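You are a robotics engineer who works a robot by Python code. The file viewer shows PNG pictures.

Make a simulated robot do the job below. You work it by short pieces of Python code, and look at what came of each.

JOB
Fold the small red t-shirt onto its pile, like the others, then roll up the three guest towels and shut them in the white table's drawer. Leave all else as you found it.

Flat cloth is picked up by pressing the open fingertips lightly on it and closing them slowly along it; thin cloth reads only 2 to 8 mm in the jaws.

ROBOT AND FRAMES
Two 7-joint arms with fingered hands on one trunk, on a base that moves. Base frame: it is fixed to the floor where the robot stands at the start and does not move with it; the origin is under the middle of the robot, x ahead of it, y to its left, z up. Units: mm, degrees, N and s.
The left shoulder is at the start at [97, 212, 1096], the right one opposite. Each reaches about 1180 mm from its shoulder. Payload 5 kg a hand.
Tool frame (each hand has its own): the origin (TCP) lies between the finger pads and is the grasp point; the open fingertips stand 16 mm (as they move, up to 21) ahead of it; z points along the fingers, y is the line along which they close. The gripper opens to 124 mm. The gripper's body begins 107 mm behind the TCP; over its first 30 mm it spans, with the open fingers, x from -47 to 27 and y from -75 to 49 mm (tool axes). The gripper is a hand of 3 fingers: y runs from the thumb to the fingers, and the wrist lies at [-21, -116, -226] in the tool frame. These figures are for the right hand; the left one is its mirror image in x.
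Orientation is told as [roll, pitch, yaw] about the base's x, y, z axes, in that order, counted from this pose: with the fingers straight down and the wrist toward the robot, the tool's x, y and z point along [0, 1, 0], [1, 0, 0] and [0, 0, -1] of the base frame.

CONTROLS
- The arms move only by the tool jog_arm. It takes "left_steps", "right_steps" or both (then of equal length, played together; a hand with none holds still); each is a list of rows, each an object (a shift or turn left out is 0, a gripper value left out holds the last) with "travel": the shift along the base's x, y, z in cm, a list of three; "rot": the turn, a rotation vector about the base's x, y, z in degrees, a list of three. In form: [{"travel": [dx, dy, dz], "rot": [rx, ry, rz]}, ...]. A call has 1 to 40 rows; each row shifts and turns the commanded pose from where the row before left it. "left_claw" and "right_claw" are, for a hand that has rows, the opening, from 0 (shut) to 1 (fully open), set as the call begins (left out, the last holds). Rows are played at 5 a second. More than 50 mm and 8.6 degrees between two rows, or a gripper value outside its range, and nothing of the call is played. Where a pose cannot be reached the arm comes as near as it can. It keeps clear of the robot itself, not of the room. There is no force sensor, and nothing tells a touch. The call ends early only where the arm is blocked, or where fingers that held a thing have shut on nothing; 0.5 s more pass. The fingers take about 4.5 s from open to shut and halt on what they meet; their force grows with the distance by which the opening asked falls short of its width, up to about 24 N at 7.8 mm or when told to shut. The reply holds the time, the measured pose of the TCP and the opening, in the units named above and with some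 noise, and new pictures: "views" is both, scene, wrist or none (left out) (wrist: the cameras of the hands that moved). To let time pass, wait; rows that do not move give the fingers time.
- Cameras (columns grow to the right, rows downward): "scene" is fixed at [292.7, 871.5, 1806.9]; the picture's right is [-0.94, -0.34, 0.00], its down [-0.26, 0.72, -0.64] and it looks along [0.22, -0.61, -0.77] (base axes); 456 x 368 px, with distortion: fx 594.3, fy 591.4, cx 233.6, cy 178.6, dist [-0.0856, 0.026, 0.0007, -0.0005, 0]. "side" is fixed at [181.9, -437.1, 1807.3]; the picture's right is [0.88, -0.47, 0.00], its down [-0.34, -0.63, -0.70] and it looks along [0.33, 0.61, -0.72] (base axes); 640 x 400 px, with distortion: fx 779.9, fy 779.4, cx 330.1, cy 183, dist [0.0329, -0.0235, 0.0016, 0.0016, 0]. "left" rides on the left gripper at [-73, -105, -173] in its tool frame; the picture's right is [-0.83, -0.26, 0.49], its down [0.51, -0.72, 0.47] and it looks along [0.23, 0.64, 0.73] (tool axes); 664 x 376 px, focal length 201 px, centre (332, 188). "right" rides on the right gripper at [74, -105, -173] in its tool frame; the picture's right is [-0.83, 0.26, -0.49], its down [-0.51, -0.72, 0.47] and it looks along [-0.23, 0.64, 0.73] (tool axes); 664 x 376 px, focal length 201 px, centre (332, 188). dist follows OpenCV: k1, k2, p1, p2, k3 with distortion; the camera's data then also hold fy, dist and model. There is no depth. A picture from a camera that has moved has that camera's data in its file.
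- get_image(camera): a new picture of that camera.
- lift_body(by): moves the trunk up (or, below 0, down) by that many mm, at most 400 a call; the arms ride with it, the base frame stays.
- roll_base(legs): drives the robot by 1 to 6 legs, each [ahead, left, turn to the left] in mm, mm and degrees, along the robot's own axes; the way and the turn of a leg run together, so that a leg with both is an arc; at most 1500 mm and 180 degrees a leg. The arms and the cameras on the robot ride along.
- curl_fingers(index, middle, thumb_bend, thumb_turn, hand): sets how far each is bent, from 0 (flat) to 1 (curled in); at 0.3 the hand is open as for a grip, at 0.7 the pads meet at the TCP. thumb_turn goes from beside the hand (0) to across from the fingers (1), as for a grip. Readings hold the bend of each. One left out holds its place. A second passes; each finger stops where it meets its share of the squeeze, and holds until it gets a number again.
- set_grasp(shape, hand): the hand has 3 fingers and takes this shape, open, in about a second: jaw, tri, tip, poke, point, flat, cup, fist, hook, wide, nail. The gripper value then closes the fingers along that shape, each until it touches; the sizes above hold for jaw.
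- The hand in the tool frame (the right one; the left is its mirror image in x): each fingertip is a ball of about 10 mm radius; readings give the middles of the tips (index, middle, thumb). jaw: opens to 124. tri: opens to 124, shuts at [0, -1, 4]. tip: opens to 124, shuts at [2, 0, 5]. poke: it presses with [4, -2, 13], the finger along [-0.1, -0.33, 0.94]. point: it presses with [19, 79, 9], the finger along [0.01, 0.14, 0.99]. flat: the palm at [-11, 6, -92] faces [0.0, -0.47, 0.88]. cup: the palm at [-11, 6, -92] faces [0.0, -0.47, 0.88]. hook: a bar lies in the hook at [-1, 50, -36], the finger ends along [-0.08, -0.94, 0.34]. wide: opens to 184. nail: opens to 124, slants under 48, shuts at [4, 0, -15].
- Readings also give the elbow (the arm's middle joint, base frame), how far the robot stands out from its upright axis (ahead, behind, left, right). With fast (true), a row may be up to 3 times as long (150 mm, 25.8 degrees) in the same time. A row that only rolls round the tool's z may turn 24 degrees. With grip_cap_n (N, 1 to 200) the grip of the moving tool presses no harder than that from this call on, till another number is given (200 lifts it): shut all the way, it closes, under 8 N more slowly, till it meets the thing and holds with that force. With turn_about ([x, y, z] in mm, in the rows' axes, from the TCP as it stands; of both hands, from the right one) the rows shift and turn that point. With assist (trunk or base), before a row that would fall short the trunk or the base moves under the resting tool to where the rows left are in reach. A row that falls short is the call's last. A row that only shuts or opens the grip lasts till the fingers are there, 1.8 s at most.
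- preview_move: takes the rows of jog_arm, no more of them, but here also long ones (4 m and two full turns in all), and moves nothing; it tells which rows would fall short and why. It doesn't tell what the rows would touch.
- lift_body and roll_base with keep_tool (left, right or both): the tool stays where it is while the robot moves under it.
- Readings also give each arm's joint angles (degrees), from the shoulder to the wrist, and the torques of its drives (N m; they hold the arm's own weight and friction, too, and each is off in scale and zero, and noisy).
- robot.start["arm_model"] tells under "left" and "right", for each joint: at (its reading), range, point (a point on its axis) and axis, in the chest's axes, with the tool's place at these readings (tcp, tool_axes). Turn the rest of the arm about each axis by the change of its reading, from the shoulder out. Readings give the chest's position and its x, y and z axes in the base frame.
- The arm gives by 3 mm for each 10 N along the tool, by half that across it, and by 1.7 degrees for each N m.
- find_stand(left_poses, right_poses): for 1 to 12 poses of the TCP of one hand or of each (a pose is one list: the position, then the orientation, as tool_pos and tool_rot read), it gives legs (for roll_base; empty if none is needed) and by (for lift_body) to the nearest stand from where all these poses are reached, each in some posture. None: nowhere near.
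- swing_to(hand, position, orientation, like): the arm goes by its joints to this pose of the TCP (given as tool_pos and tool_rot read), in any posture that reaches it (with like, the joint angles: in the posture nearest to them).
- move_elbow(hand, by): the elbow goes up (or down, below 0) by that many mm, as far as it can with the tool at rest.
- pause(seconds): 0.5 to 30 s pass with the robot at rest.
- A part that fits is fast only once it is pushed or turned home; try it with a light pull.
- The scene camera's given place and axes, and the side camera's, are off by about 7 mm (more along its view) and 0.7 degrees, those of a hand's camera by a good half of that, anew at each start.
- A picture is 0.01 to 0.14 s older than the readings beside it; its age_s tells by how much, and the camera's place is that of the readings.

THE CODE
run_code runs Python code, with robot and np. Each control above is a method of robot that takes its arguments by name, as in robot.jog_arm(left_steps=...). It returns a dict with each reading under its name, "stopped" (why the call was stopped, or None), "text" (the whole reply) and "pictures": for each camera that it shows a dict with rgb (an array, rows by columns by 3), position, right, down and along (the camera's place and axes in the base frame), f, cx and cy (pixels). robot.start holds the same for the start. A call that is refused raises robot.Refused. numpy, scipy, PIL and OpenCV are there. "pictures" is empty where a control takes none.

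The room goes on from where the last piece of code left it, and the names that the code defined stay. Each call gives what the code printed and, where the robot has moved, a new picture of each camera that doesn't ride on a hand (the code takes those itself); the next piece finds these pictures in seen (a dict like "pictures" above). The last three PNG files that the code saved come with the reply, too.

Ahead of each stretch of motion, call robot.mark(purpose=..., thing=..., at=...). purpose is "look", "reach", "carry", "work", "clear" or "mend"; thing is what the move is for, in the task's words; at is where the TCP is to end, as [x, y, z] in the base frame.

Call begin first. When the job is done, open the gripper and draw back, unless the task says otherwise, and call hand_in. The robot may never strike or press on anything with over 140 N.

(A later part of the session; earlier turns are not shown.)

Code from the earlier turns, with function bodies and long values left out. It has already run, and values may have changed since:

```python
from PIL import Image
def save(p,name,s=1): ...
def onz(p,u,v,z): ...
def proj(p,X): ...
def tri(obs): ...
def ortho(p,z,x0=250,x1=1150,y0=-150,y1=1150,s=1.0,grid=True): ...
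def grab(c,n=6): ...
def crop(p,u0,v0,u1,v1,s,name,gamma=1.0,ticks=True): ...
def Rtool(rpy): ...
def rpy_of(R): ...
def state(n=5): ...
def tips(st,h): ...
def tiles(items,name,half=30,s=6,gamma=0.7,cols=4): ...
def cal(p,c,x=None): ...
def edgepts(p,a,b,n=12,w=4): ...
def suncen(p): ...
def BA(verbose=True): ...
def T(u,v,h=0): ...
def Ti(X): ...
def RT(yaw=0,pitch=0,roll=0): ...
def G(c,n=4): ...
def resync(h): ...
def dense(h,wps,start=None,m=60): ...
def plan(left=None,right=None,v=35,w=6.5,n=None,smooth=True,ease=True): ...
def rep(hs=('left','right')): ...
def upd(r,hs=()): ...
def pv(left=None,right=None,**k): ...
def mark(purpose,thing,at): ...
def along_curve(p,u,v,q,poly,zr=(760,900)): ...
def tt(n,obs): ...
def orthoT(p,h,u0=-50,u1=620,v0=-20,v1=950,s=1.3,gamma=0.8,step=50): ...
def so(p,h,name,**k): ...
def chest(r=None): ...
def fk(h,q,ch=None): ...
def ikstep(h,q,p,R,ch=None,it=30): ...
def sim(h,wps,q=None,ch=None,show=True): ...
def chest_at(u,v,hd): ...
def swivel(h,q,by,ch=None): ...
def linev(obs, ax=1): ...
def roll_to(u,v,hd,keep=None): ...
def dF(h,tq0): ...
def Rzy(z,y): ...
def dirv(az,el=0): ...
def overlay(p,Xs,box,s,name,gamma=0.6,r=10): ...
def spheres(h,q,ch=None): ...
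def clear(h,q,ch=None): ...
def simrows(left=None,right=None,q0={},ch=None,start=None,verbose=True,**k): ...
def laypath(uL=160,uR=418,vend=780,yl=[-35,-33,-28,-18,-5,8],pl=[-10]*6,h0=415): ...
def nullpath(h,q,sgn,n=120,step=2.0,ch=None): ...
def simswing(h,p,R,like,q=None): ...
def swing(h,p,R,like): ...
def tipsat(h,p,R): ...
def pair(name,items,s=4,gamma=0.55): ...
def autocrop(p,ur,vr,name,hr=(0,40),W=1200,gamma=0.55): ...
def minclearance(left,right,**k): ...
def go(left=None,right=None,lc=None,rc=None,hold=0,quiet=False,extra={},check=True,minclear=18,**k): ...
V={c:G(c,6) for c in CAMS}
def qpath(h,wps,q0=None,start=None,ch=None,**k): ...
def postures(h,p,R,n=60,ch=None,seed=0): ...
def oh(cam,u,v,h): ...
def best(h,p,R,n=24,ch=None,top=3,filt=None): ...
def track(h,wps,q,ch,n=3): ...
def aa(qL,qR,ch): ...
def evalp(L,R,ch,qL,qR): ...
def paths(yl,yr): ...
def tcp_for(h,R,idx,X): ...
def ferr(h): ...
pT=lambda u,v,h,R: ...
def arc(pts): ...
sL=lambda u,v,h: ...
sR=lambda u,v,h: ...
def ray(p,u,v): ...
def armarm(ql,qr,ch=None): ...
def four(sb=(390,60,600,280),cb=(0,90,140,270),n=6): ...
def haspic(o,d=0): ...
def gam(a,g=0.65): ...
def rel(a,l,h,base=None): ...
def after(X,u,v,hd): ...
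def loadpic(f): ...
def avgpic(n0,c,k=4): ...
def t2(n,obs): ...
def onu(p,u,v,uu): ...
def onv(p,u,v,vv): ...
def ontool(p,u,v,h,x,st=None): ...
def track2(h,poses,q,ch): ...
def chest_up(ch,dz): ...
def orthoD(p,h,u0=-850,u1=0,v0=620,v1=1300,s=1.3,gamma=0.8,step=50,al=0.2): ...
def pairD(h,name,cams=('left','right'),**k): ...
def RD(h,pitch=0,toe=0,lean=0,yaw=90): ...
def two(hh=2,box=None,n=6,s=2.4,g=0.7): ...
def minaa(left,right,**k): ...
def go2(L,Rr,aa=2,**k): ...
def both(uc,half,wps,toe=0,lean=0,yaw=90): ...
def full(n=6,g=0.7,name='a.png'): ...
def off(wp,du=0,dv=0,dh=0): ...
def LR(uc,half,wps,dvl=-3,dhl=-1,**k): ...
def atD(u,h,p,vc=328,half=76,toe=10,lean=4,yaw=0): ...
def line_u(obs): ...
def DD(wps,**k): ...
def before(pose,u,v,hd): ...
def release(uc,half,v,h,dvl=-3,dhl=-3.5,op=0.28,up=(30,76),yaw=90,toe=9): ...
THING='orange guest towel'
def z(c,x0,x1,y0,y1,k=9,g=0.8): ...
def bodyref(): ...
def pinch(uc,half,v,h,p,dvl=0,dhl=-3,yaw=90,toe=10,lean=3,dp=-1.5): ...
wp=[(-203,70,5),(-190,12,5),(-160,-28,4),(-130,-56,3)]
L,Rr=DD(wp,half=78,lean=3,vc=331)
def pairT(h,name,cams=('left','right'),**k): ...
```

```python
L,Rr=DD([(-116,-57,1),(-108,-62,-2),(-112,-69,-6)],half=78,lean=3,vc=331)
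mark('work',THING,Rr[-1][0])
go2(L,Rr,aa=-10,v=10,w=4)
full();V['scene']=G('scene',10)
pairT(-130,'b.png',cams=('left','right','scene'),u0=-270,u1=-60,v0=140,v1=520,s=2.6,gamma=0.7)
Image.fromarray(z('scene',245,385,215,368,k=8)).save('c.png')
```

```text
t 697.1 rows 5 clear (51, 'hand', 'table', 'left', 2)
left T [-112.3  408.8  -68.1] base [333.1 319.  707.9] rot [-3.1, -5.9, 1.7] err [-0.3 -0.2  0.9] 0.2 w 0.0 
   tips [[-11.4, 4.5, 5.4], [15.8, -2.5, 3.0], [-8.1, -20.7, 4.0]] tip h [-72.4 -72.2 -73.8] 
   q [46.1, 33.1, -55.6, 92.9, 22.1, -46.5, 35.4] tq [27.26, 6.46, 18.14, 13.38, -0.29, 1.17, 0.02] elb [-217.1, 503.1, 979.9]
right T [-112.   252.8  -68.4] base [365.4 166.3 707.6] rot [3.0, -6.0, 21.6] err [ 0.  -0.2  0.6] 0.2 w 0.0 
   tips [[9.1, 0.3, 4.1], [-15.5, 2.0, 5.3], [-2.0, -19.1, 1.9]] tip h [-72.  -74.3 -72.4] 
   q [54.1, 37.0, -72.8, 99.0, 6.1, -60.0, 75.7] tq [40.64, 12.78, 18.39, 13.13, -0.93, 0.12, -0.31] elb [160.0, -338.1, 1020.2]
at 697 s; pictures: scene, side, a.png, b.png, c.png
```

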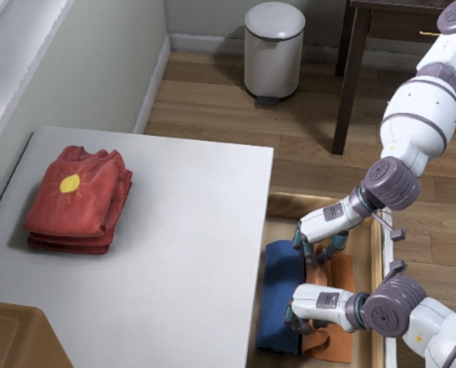

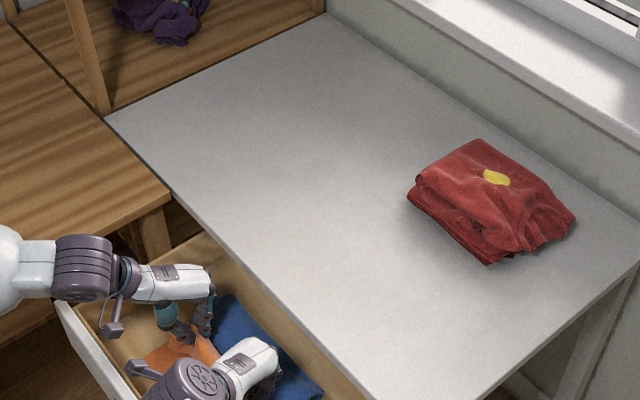

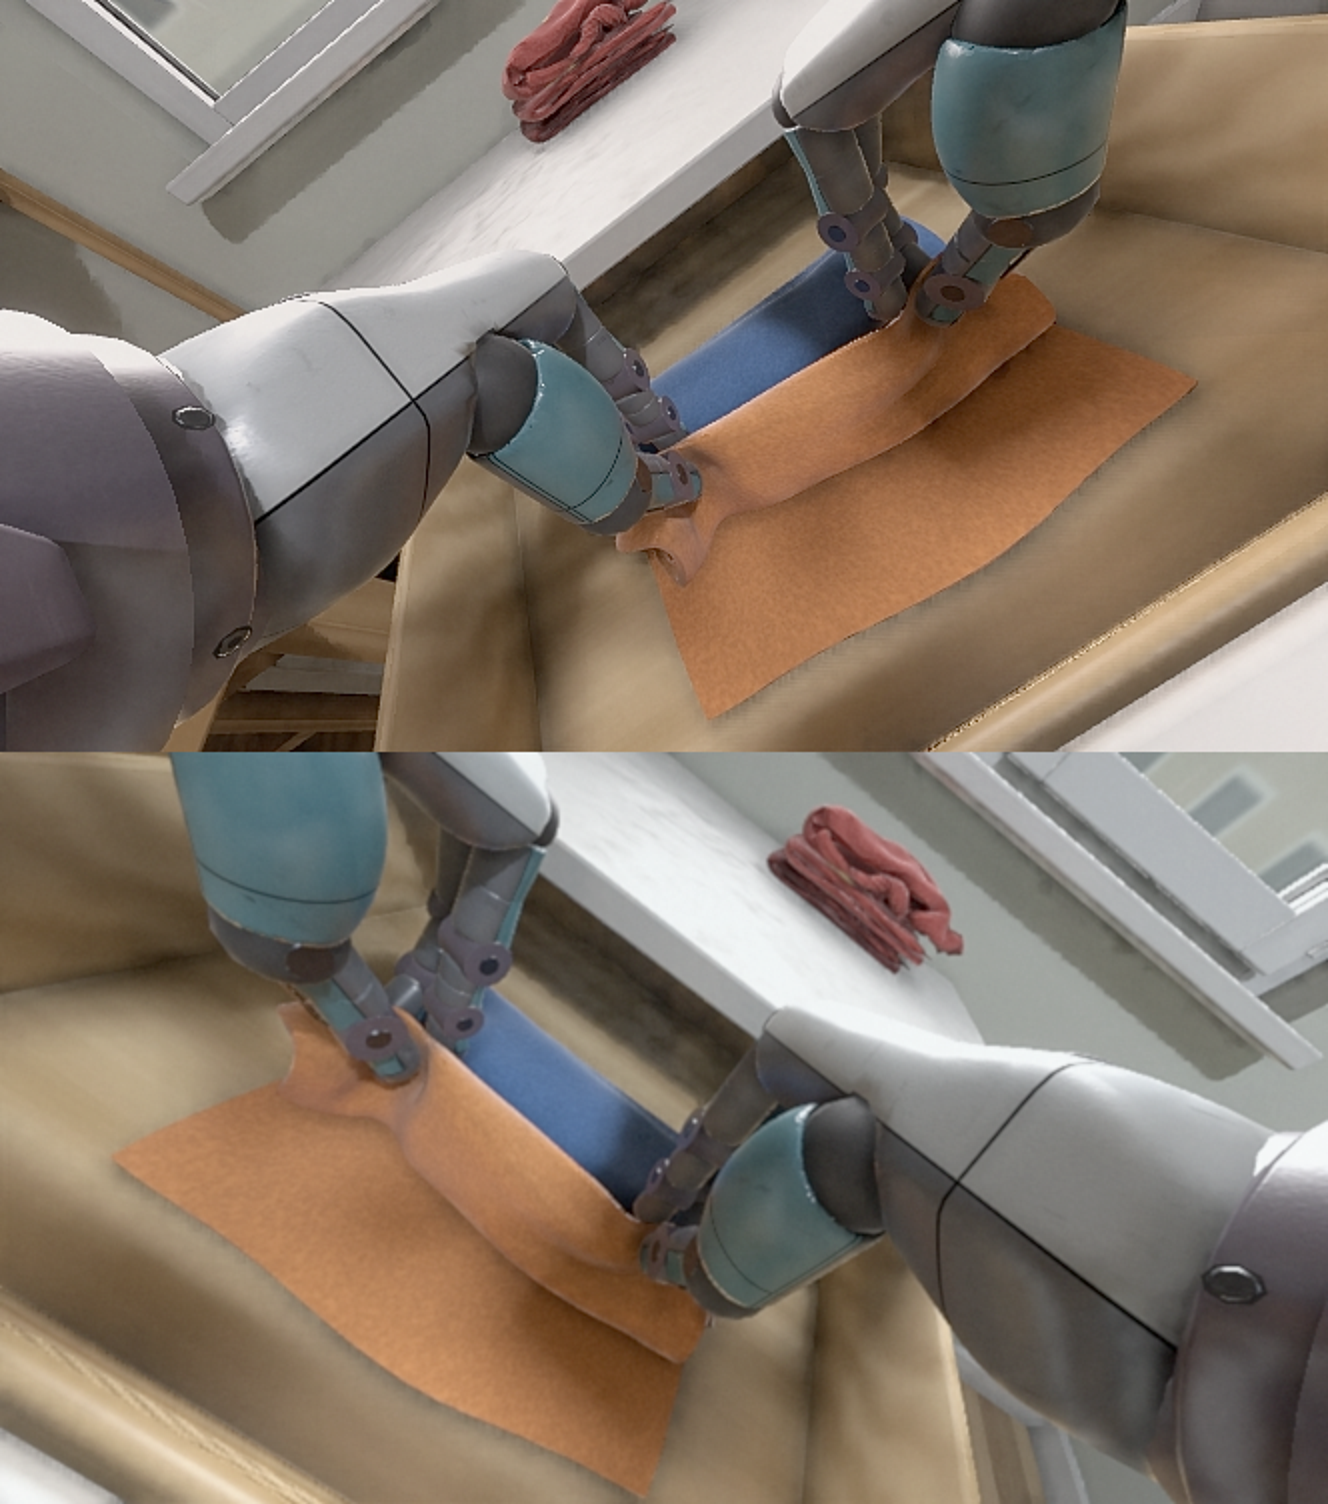

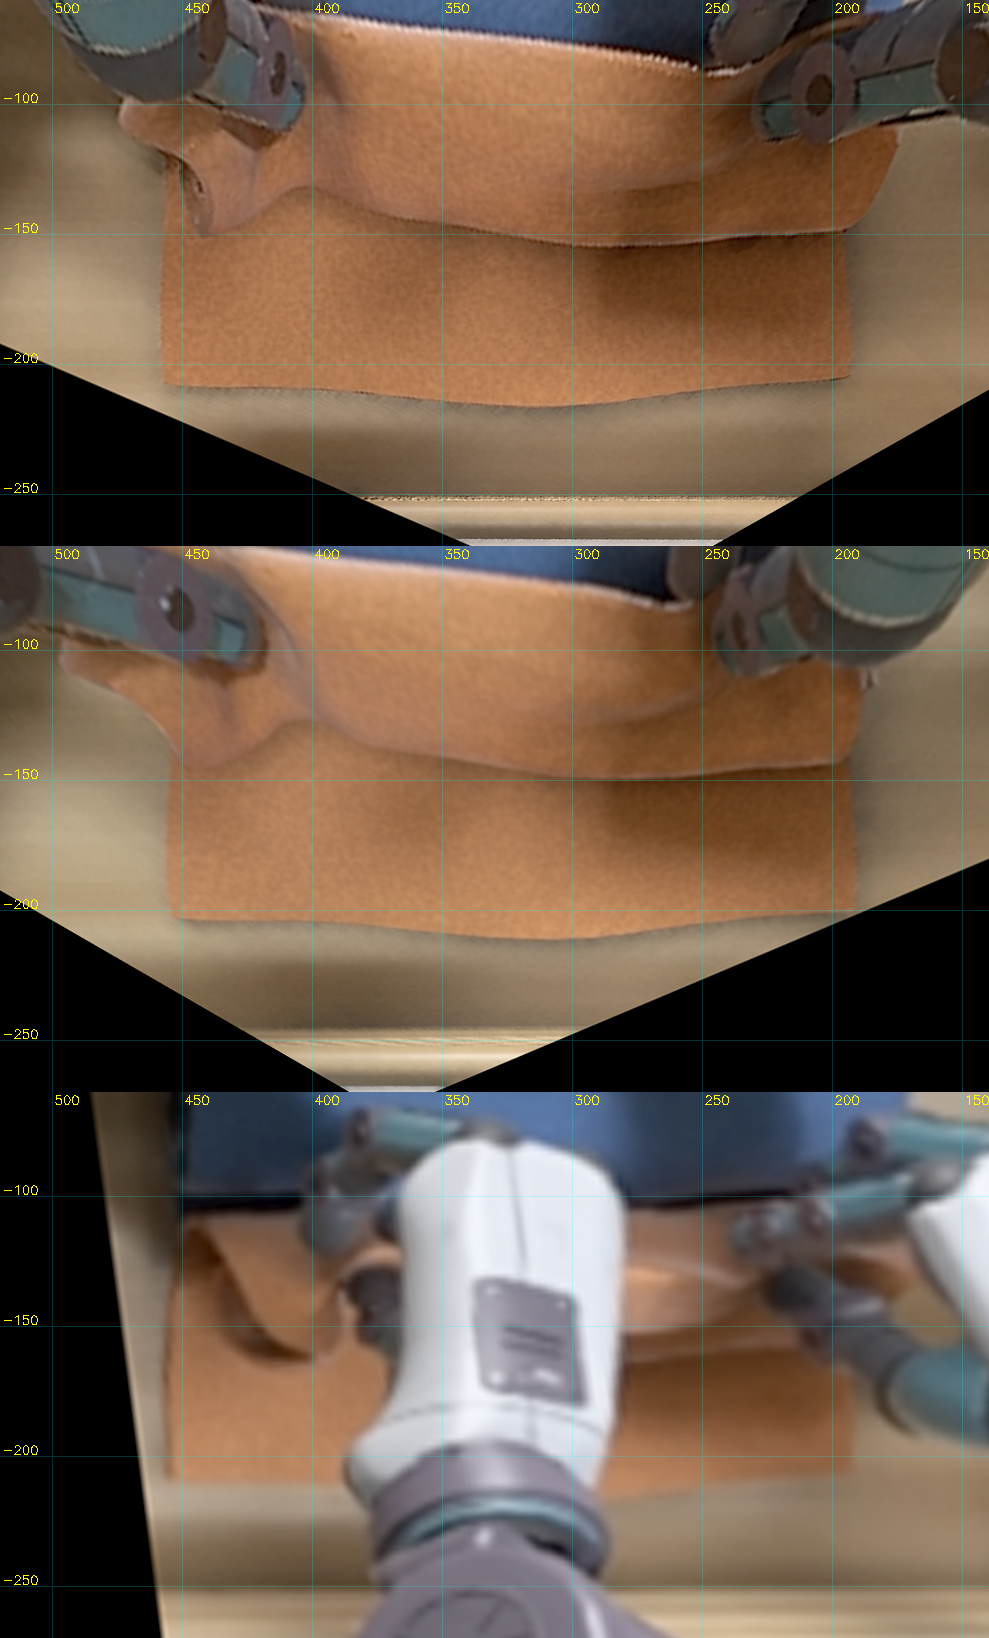

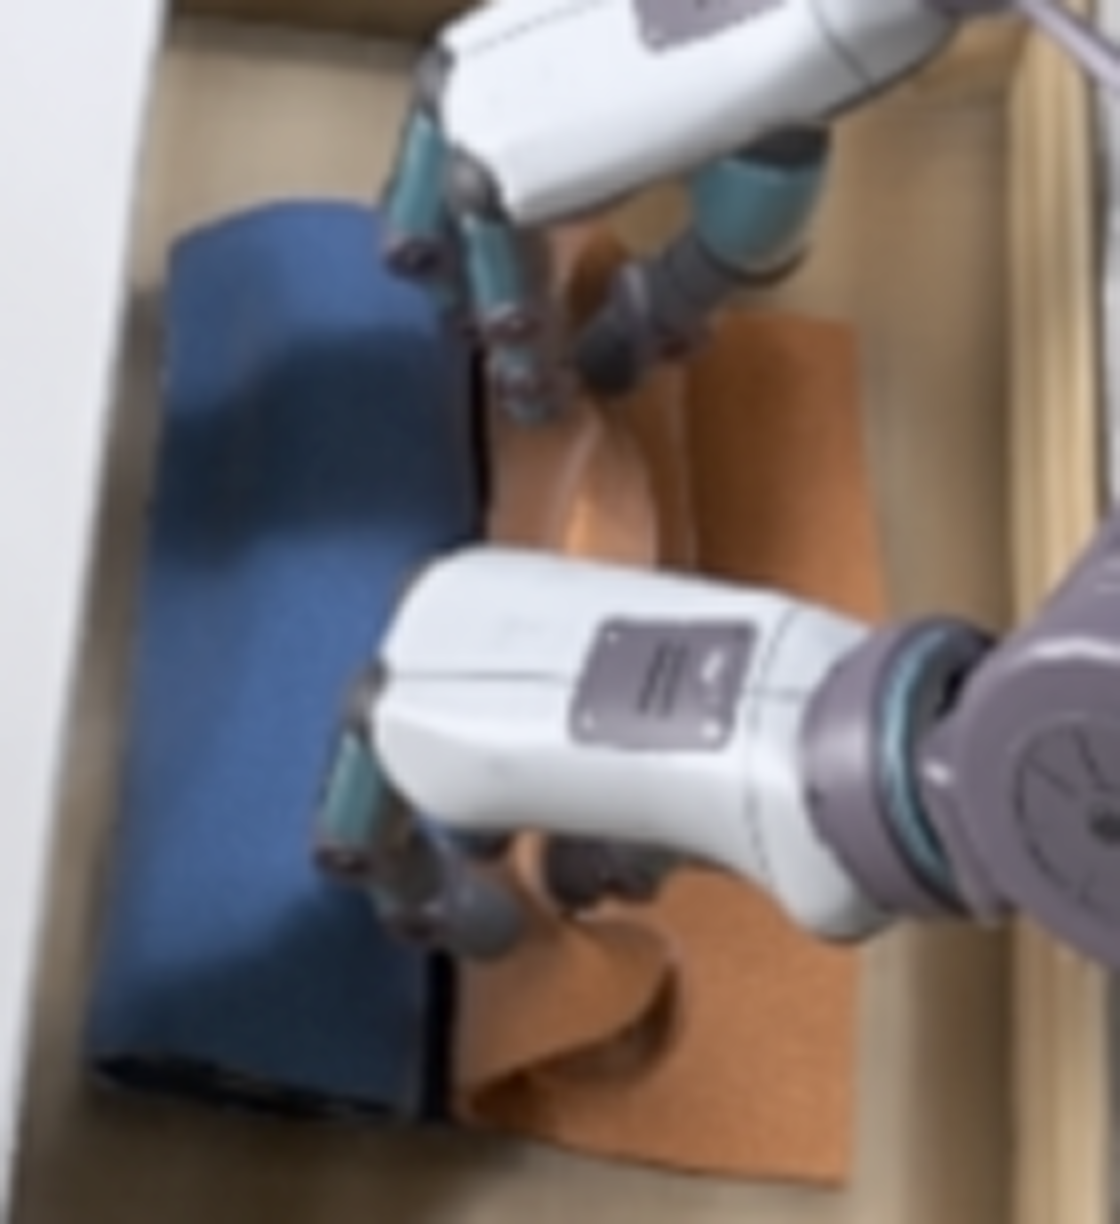

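```python
L,Rr=DD([(-126,-72,-12),(-144,-76,-15),(-161,-83,-11),(-175,-93,-4)],half=78,lean=3,vc=331)
mark('work',THING,Rr[-1][0])
go2(L,Rr,aa=-10,v=11,w=4,minclear=15)
full();V['scene']=G('scene',10)
pairT(-115,'b.png',cams=('left','right','scene'),u0=-270,u1=-60,v0=140,v1=520,s=2.6,gamma=0.7)
Image.fromarray(z('scene',245,385,215,368,k=8)).save('c.png')
```

```text
t 699.5 rows 9 clear (43, 'hand', 'dfront', 'left', 8)
left T [-175.8  408.8  -92.6] base [271.  305.9 683.4] rot [-3.1, -4.3, 1.8] err [-0.7 -0.4  0.4] 0.3 w 0.0 
   tips [[-11.6, 2.6, 4.9], [15.8, -2.5, 3.0], [-8.1, -20.7, 4.0]] tip h [-96.7 -96.6 -97.7] 
   q [40.6, 36.3, -55.7, 98.6, 18.2, -47.2, 38.7] tq [22.98, 8.7, 15.69, 13.18, -0.07, 0.5, -0.07] elb [-263.0, 509.1, 972.1]
right T [-175.9  253.5  -91.3] base [302.7 153.9 684.7] rot [3.0, -4.1, 21.9] err [-1.   0.3  1.7] 0.1 w 0.0 
   tips [[9.1, 0.3, 4.1], [-15.5, 2.0, 5.3], [-2.0, -19.1, 1.9]] tip h [-94.9 -97.2 -94.7] 
   q [49.8, 37.8, -73.8, 103.6, 2.7, -63.0, 78.2] tq [32.79, 13.01, 14.93, 13.09, -0.22, -0.32, -0.3] elb [138.1, -352.8, 1004.1]
at 699 s; pictures: scene, side, a.png, b.png, c.png
```

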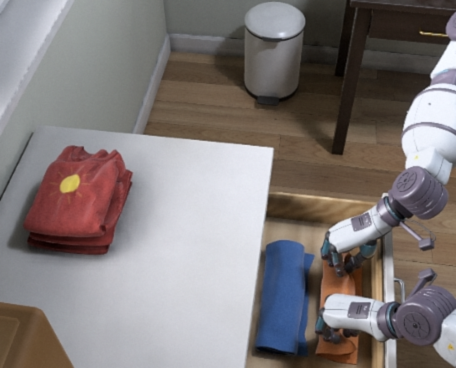

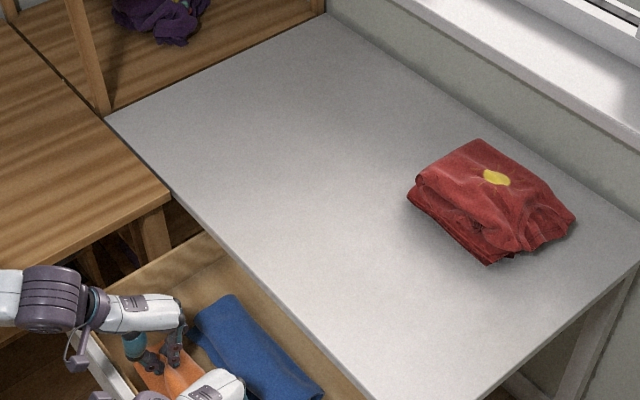

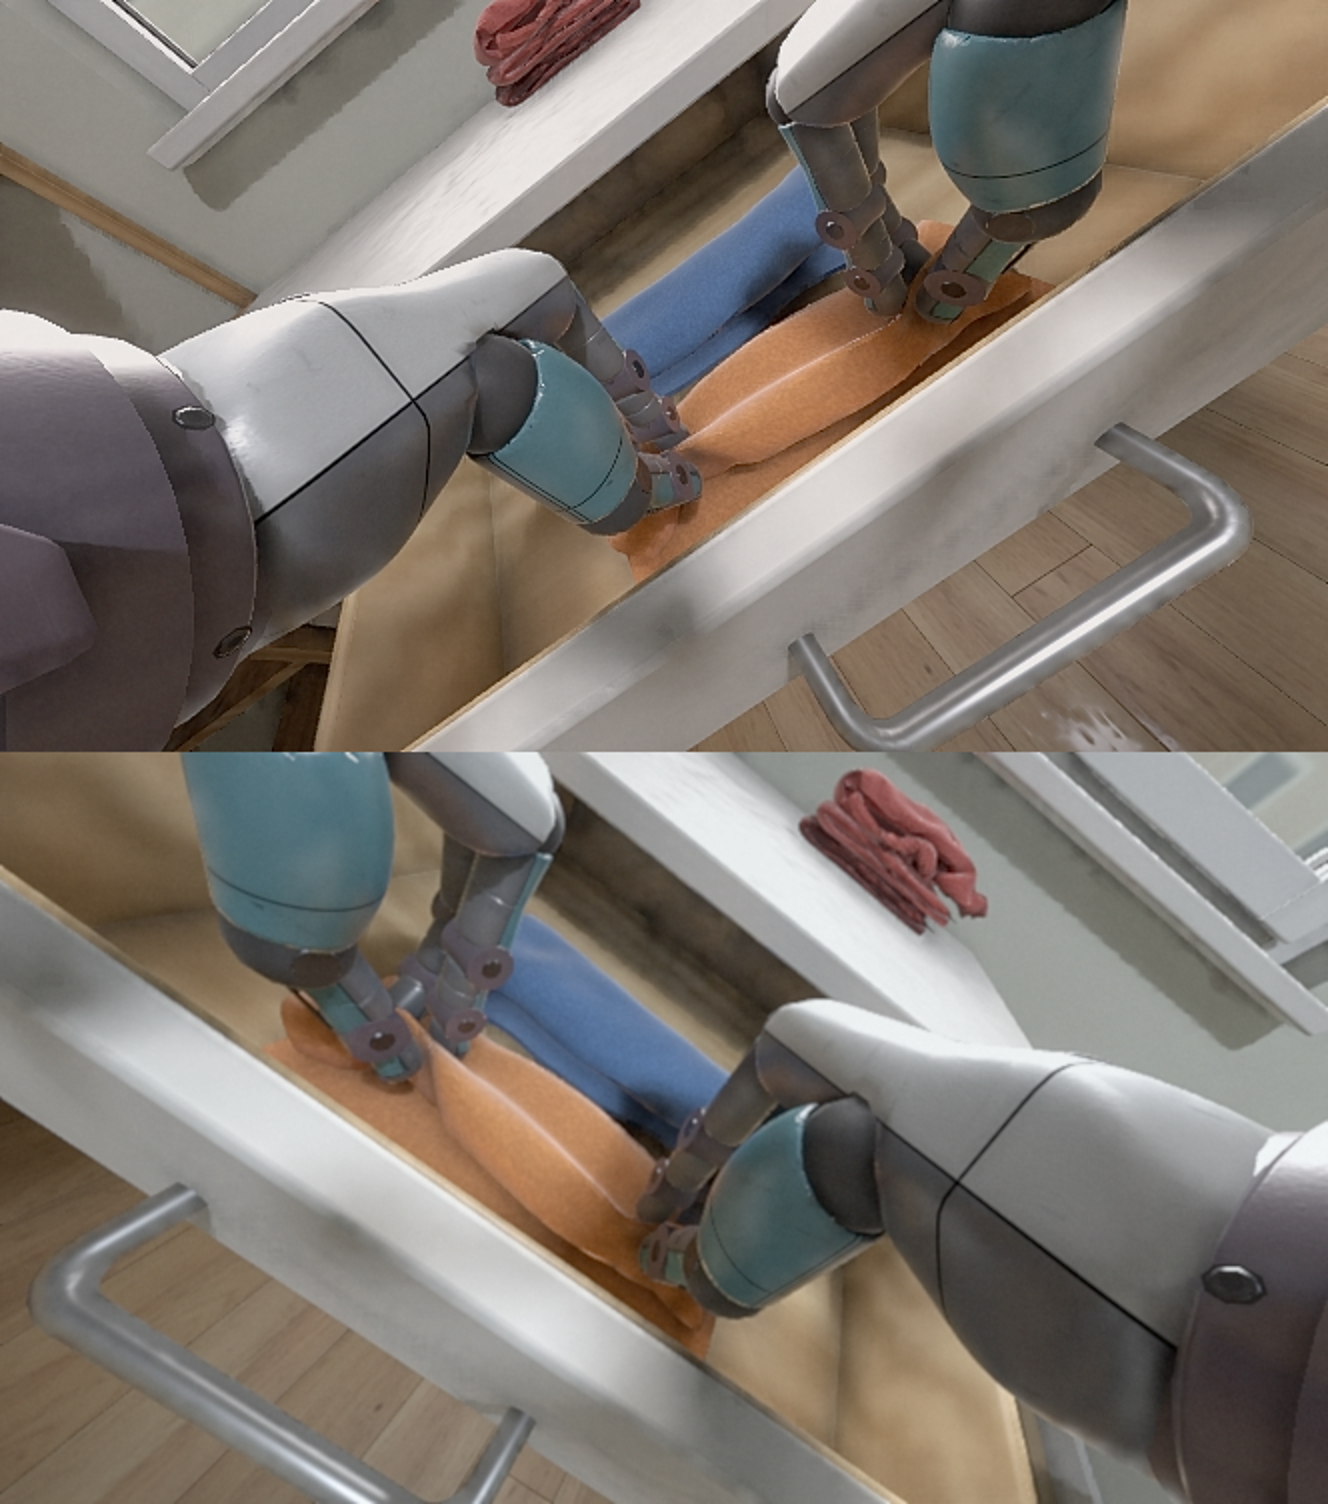

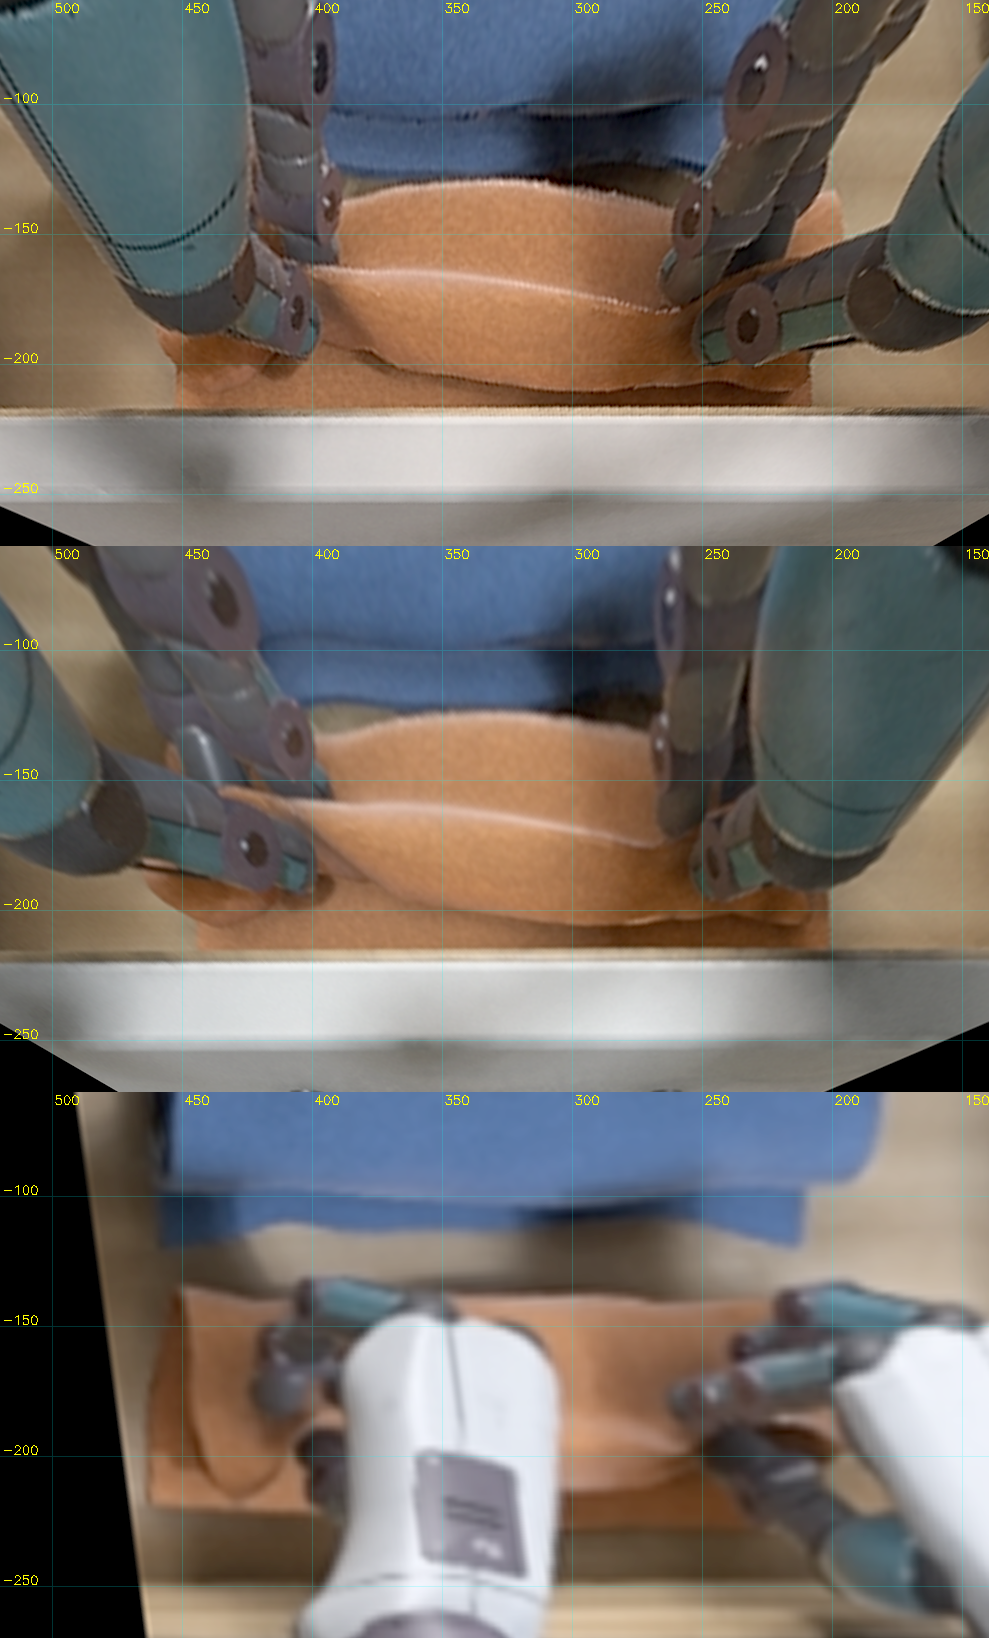

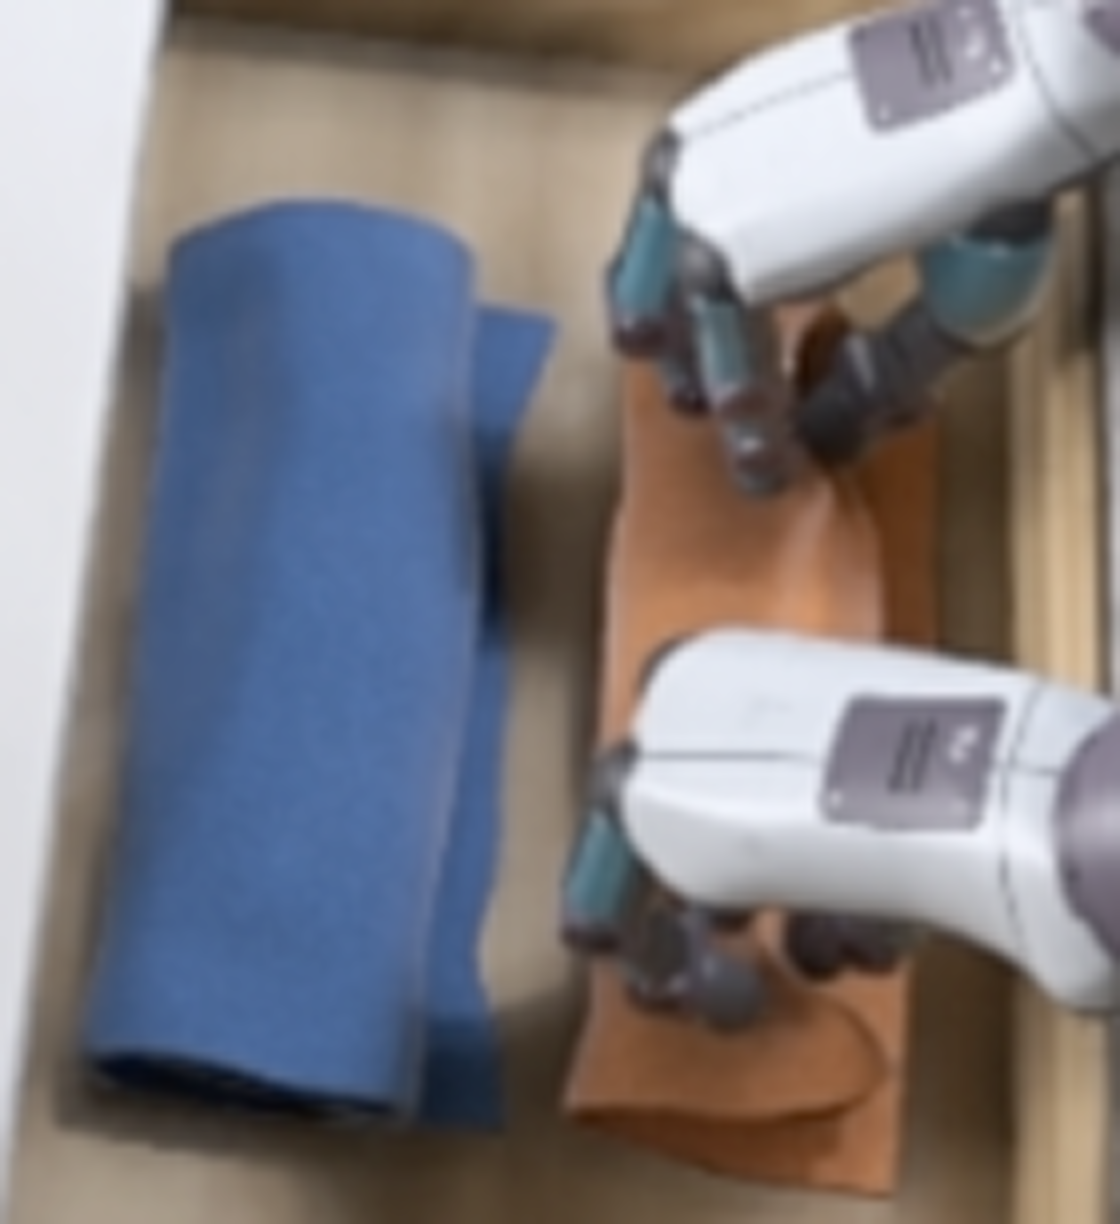

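```python
L,Rr=DD([(-178,-93,0),(-182,-93,5),(-186,-93,9),(-190,-93,12),(-193,-93,13),(-195,-91,14)],half=78.5,lean=4,vc=331)
L=off(L,dh=-2)
mark('clear',THING,Rr[-1][0])
go2(L,Rr,aa=-10,n=6,ease=False,lc=0.27,rc=0.27,quiet=True,v=9,w=8,minclear=15)
L,Rr=DD([(-193,-70,12),(-160,-48,3),(-115,-48,-6)],half=78.5,lean=3.5,vc=330)
go2(L,Rr,aa=-10,v=16,minclear=15)
full();V['scene']=G('scene',10)
pairT(-115,'b.png',cams=('left','right','scene'),u0=-270,u1=20,v0=140,v1=520,s=2.0,gamma=0.7)
Image.fromarray(z('scene',245,385,215,368,k=8)).save('c.png')
```

```text
t 703.8 rows 9 clear (57, 'hand', 'dfront', 'left', 0)
left T [-115.   408.7  -48.3] base [330.5 318.3 727.7] rot [-3.5, -6.1, 1.6] err [-0.   0.2 -0.3] 0.3 w 34.1 
   tips [[-9.3, 25.5, 5.3], [15.9, 27.1, 4.6], [-0.2, -27.0, 2.7]] tip h [-50.3 -51.  -53.8] 
   q [46.5, 34.2, -55.1, 95.5, 23.0, -48.1, 35.6] tq [27.23, 5.78, 18.45, 14.32, -0.16, 1.39, 0.11] elb [-219.1, 510.0, 984.8]
right T [-115.3  251.3  -48. ] base [362.5 164.2 728. ] rot [3.3, -5.9, 21.8] err [-0.2 -0.3  0. ] 0.2 w 32.5 
   tips [[7.7, 26.3, 5.4], [-15.0, 26.5, 5.2], [0.5, -28.3, 4.2]] tip h [-50.2 -51.3 -55.1] 
   q [54.9, 38.2, -72.5, 101.7, 7.5, -61.7, 75.2] tq [42.39, 12.34, 18.46, 14.85, -0.99, 0.41, -0.17] elb [165.0, -344.8, 1026.9]
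at 704 s; pictures: scene, side, a.png, b.png, c.png
```

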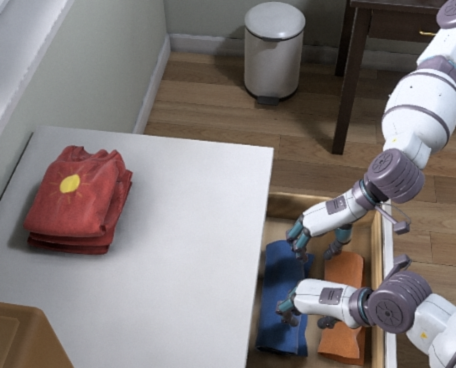

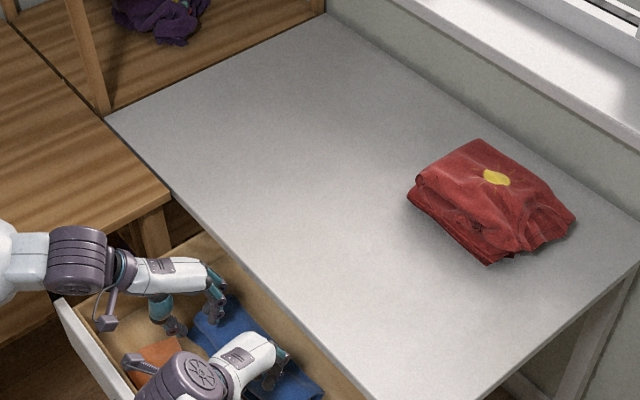

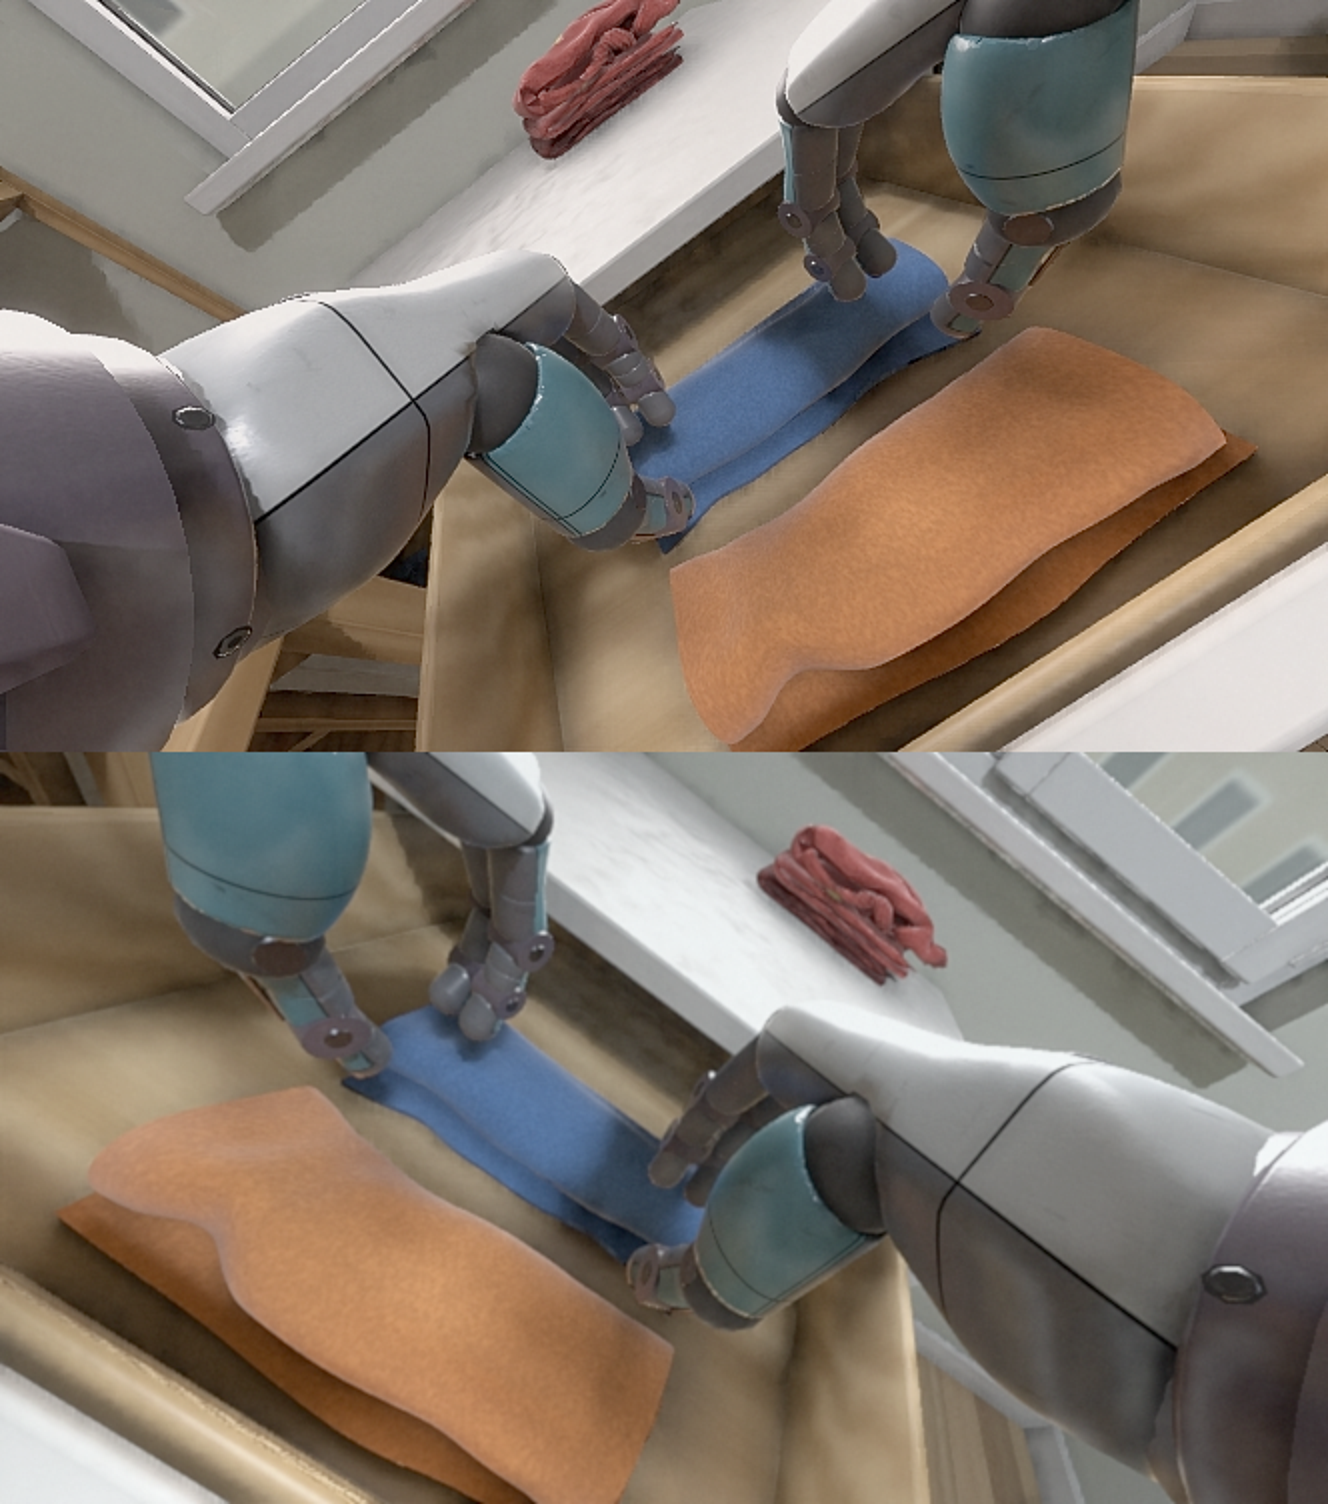

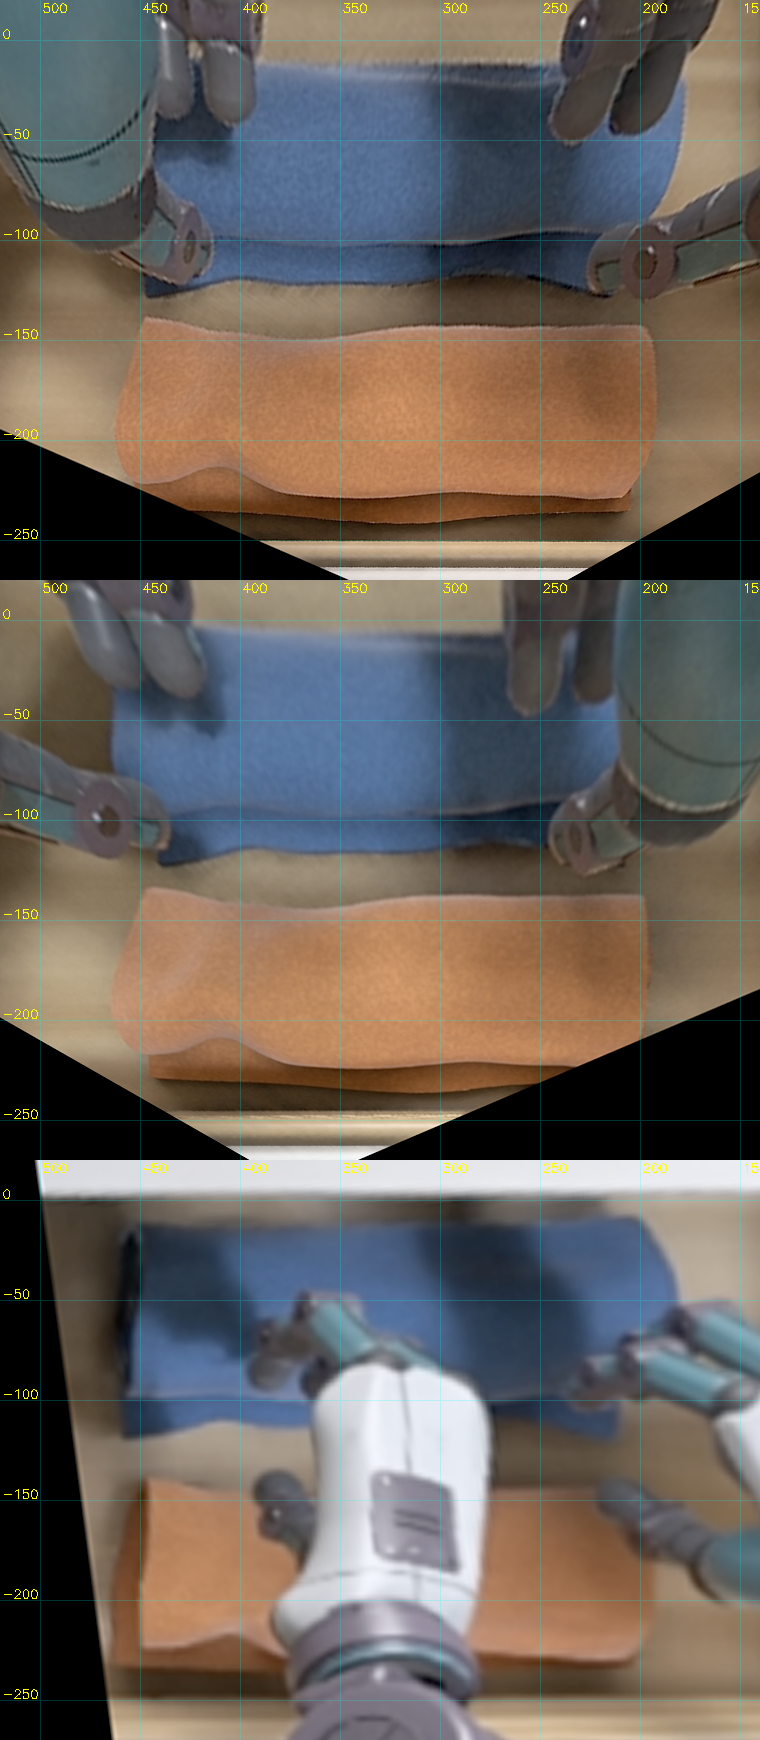

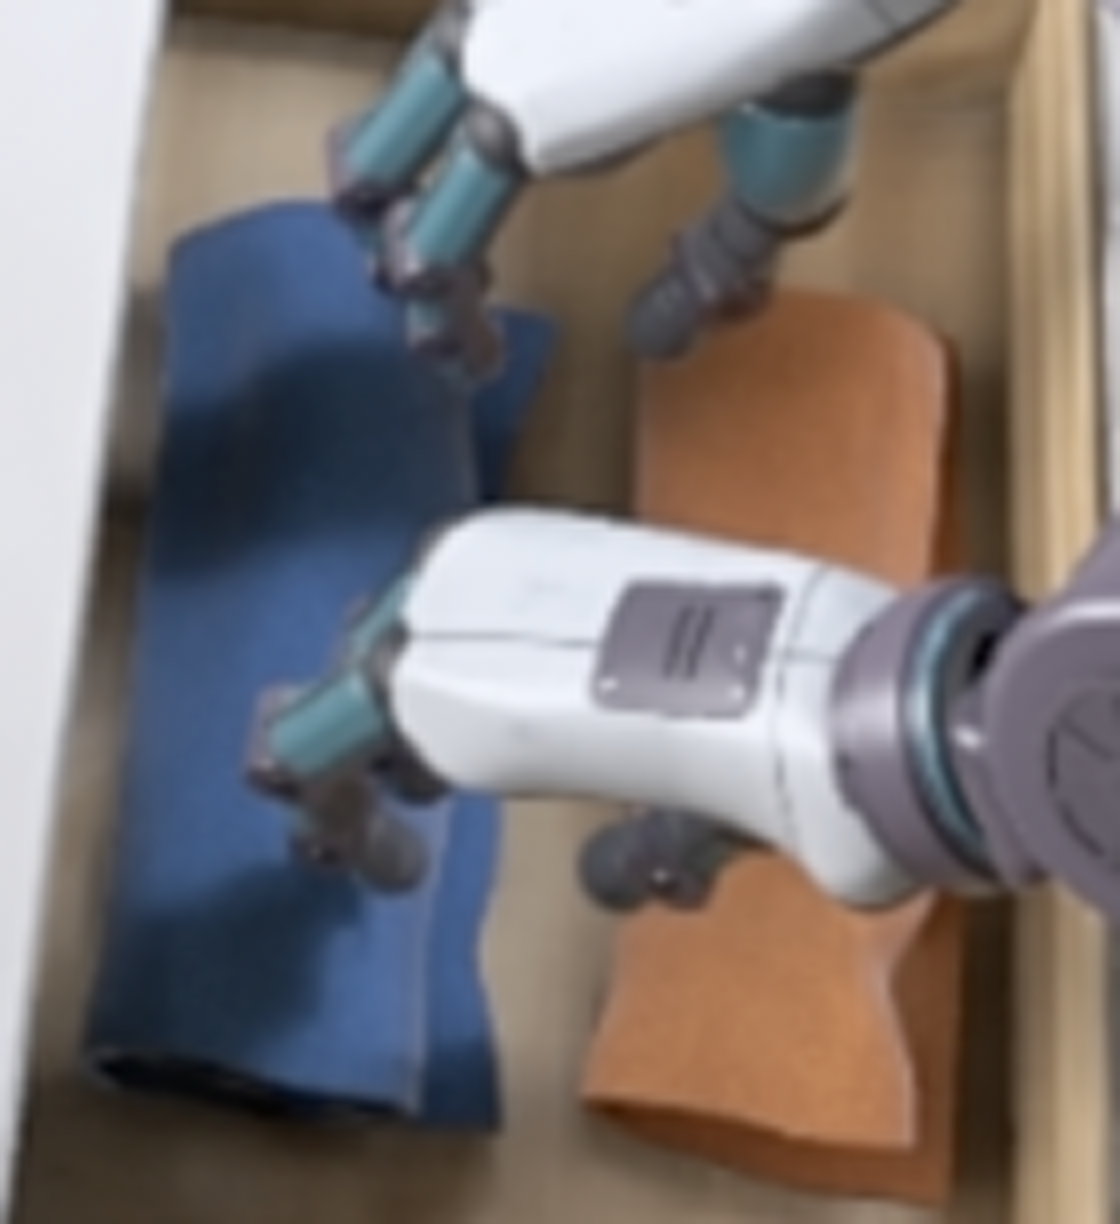

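```python
THING='blue guest towel'
L,Rr=DD([(-92,-72,-8),(-84,-95,-9),(-83,-108.5,-9)],half=78.5,lean=3,vc=330)
L=off(L,du=-3,dh=-2.5)
mark('mend',THING,Rr[-1][0])
go2(L,Rr,aa=-10,v=14,lc=0.3,rc=0.3,minclear=15)
full();V['scene']=G('scene',10)
pairT(-118,'b.png',cams=('left','right','scene'),u0=-200,u1=20,v0=140,v1=520,s=2.4,gamma=0.7)
```

```text
t 705.7 rows 7 clear (34, 'hand', 'table', 'right', 5)
left T [ -86.1  408.6 -107.1] base [358.8 324.1 668.9] rot [-2.9, -9.6, 1.7] err [-0.1  0.   3.9] 0.6 w 37.8 
   tips [[-8.5, 27.2, 5.2], [15.7, 27.1, 4.1], [0.0, -29.4, 3.3]] tip h [-107.3 -107.4 -115.3] 
   q [45.5, 29.8, -55.8, 84.8, 18.3, -38.2, 35.2] tq [22.23, 4.42, 11.64, 10.85, 0.31, 0.34, 0.1] elb [-204.8, 480.9, 966.0]
right T [ -83.4  251.6 -103.6] base [393.7 171.  672.4] rot [3.1, -9.4, 21.9] err [-0.4 -0.   4.9] 0.4 w 36.6 
   tips [[8.3, 28.2, 4.6], [-14.7, 27.6, 3.6], [-0.2, -29.7, 4.9]] tip h [-103.1 -103.4 -113.3] 
   q [53.0, 34.8, -72.9, 91.6, 0.5, -53.4, 77.8] tq [34.42, 12.49, 12.66, 9.7, 0.05, -0.03, -0.35] elb [154.1, -322.9, 1005.9]
at 706 s; pictures: scene, side, a.png, b.png
```

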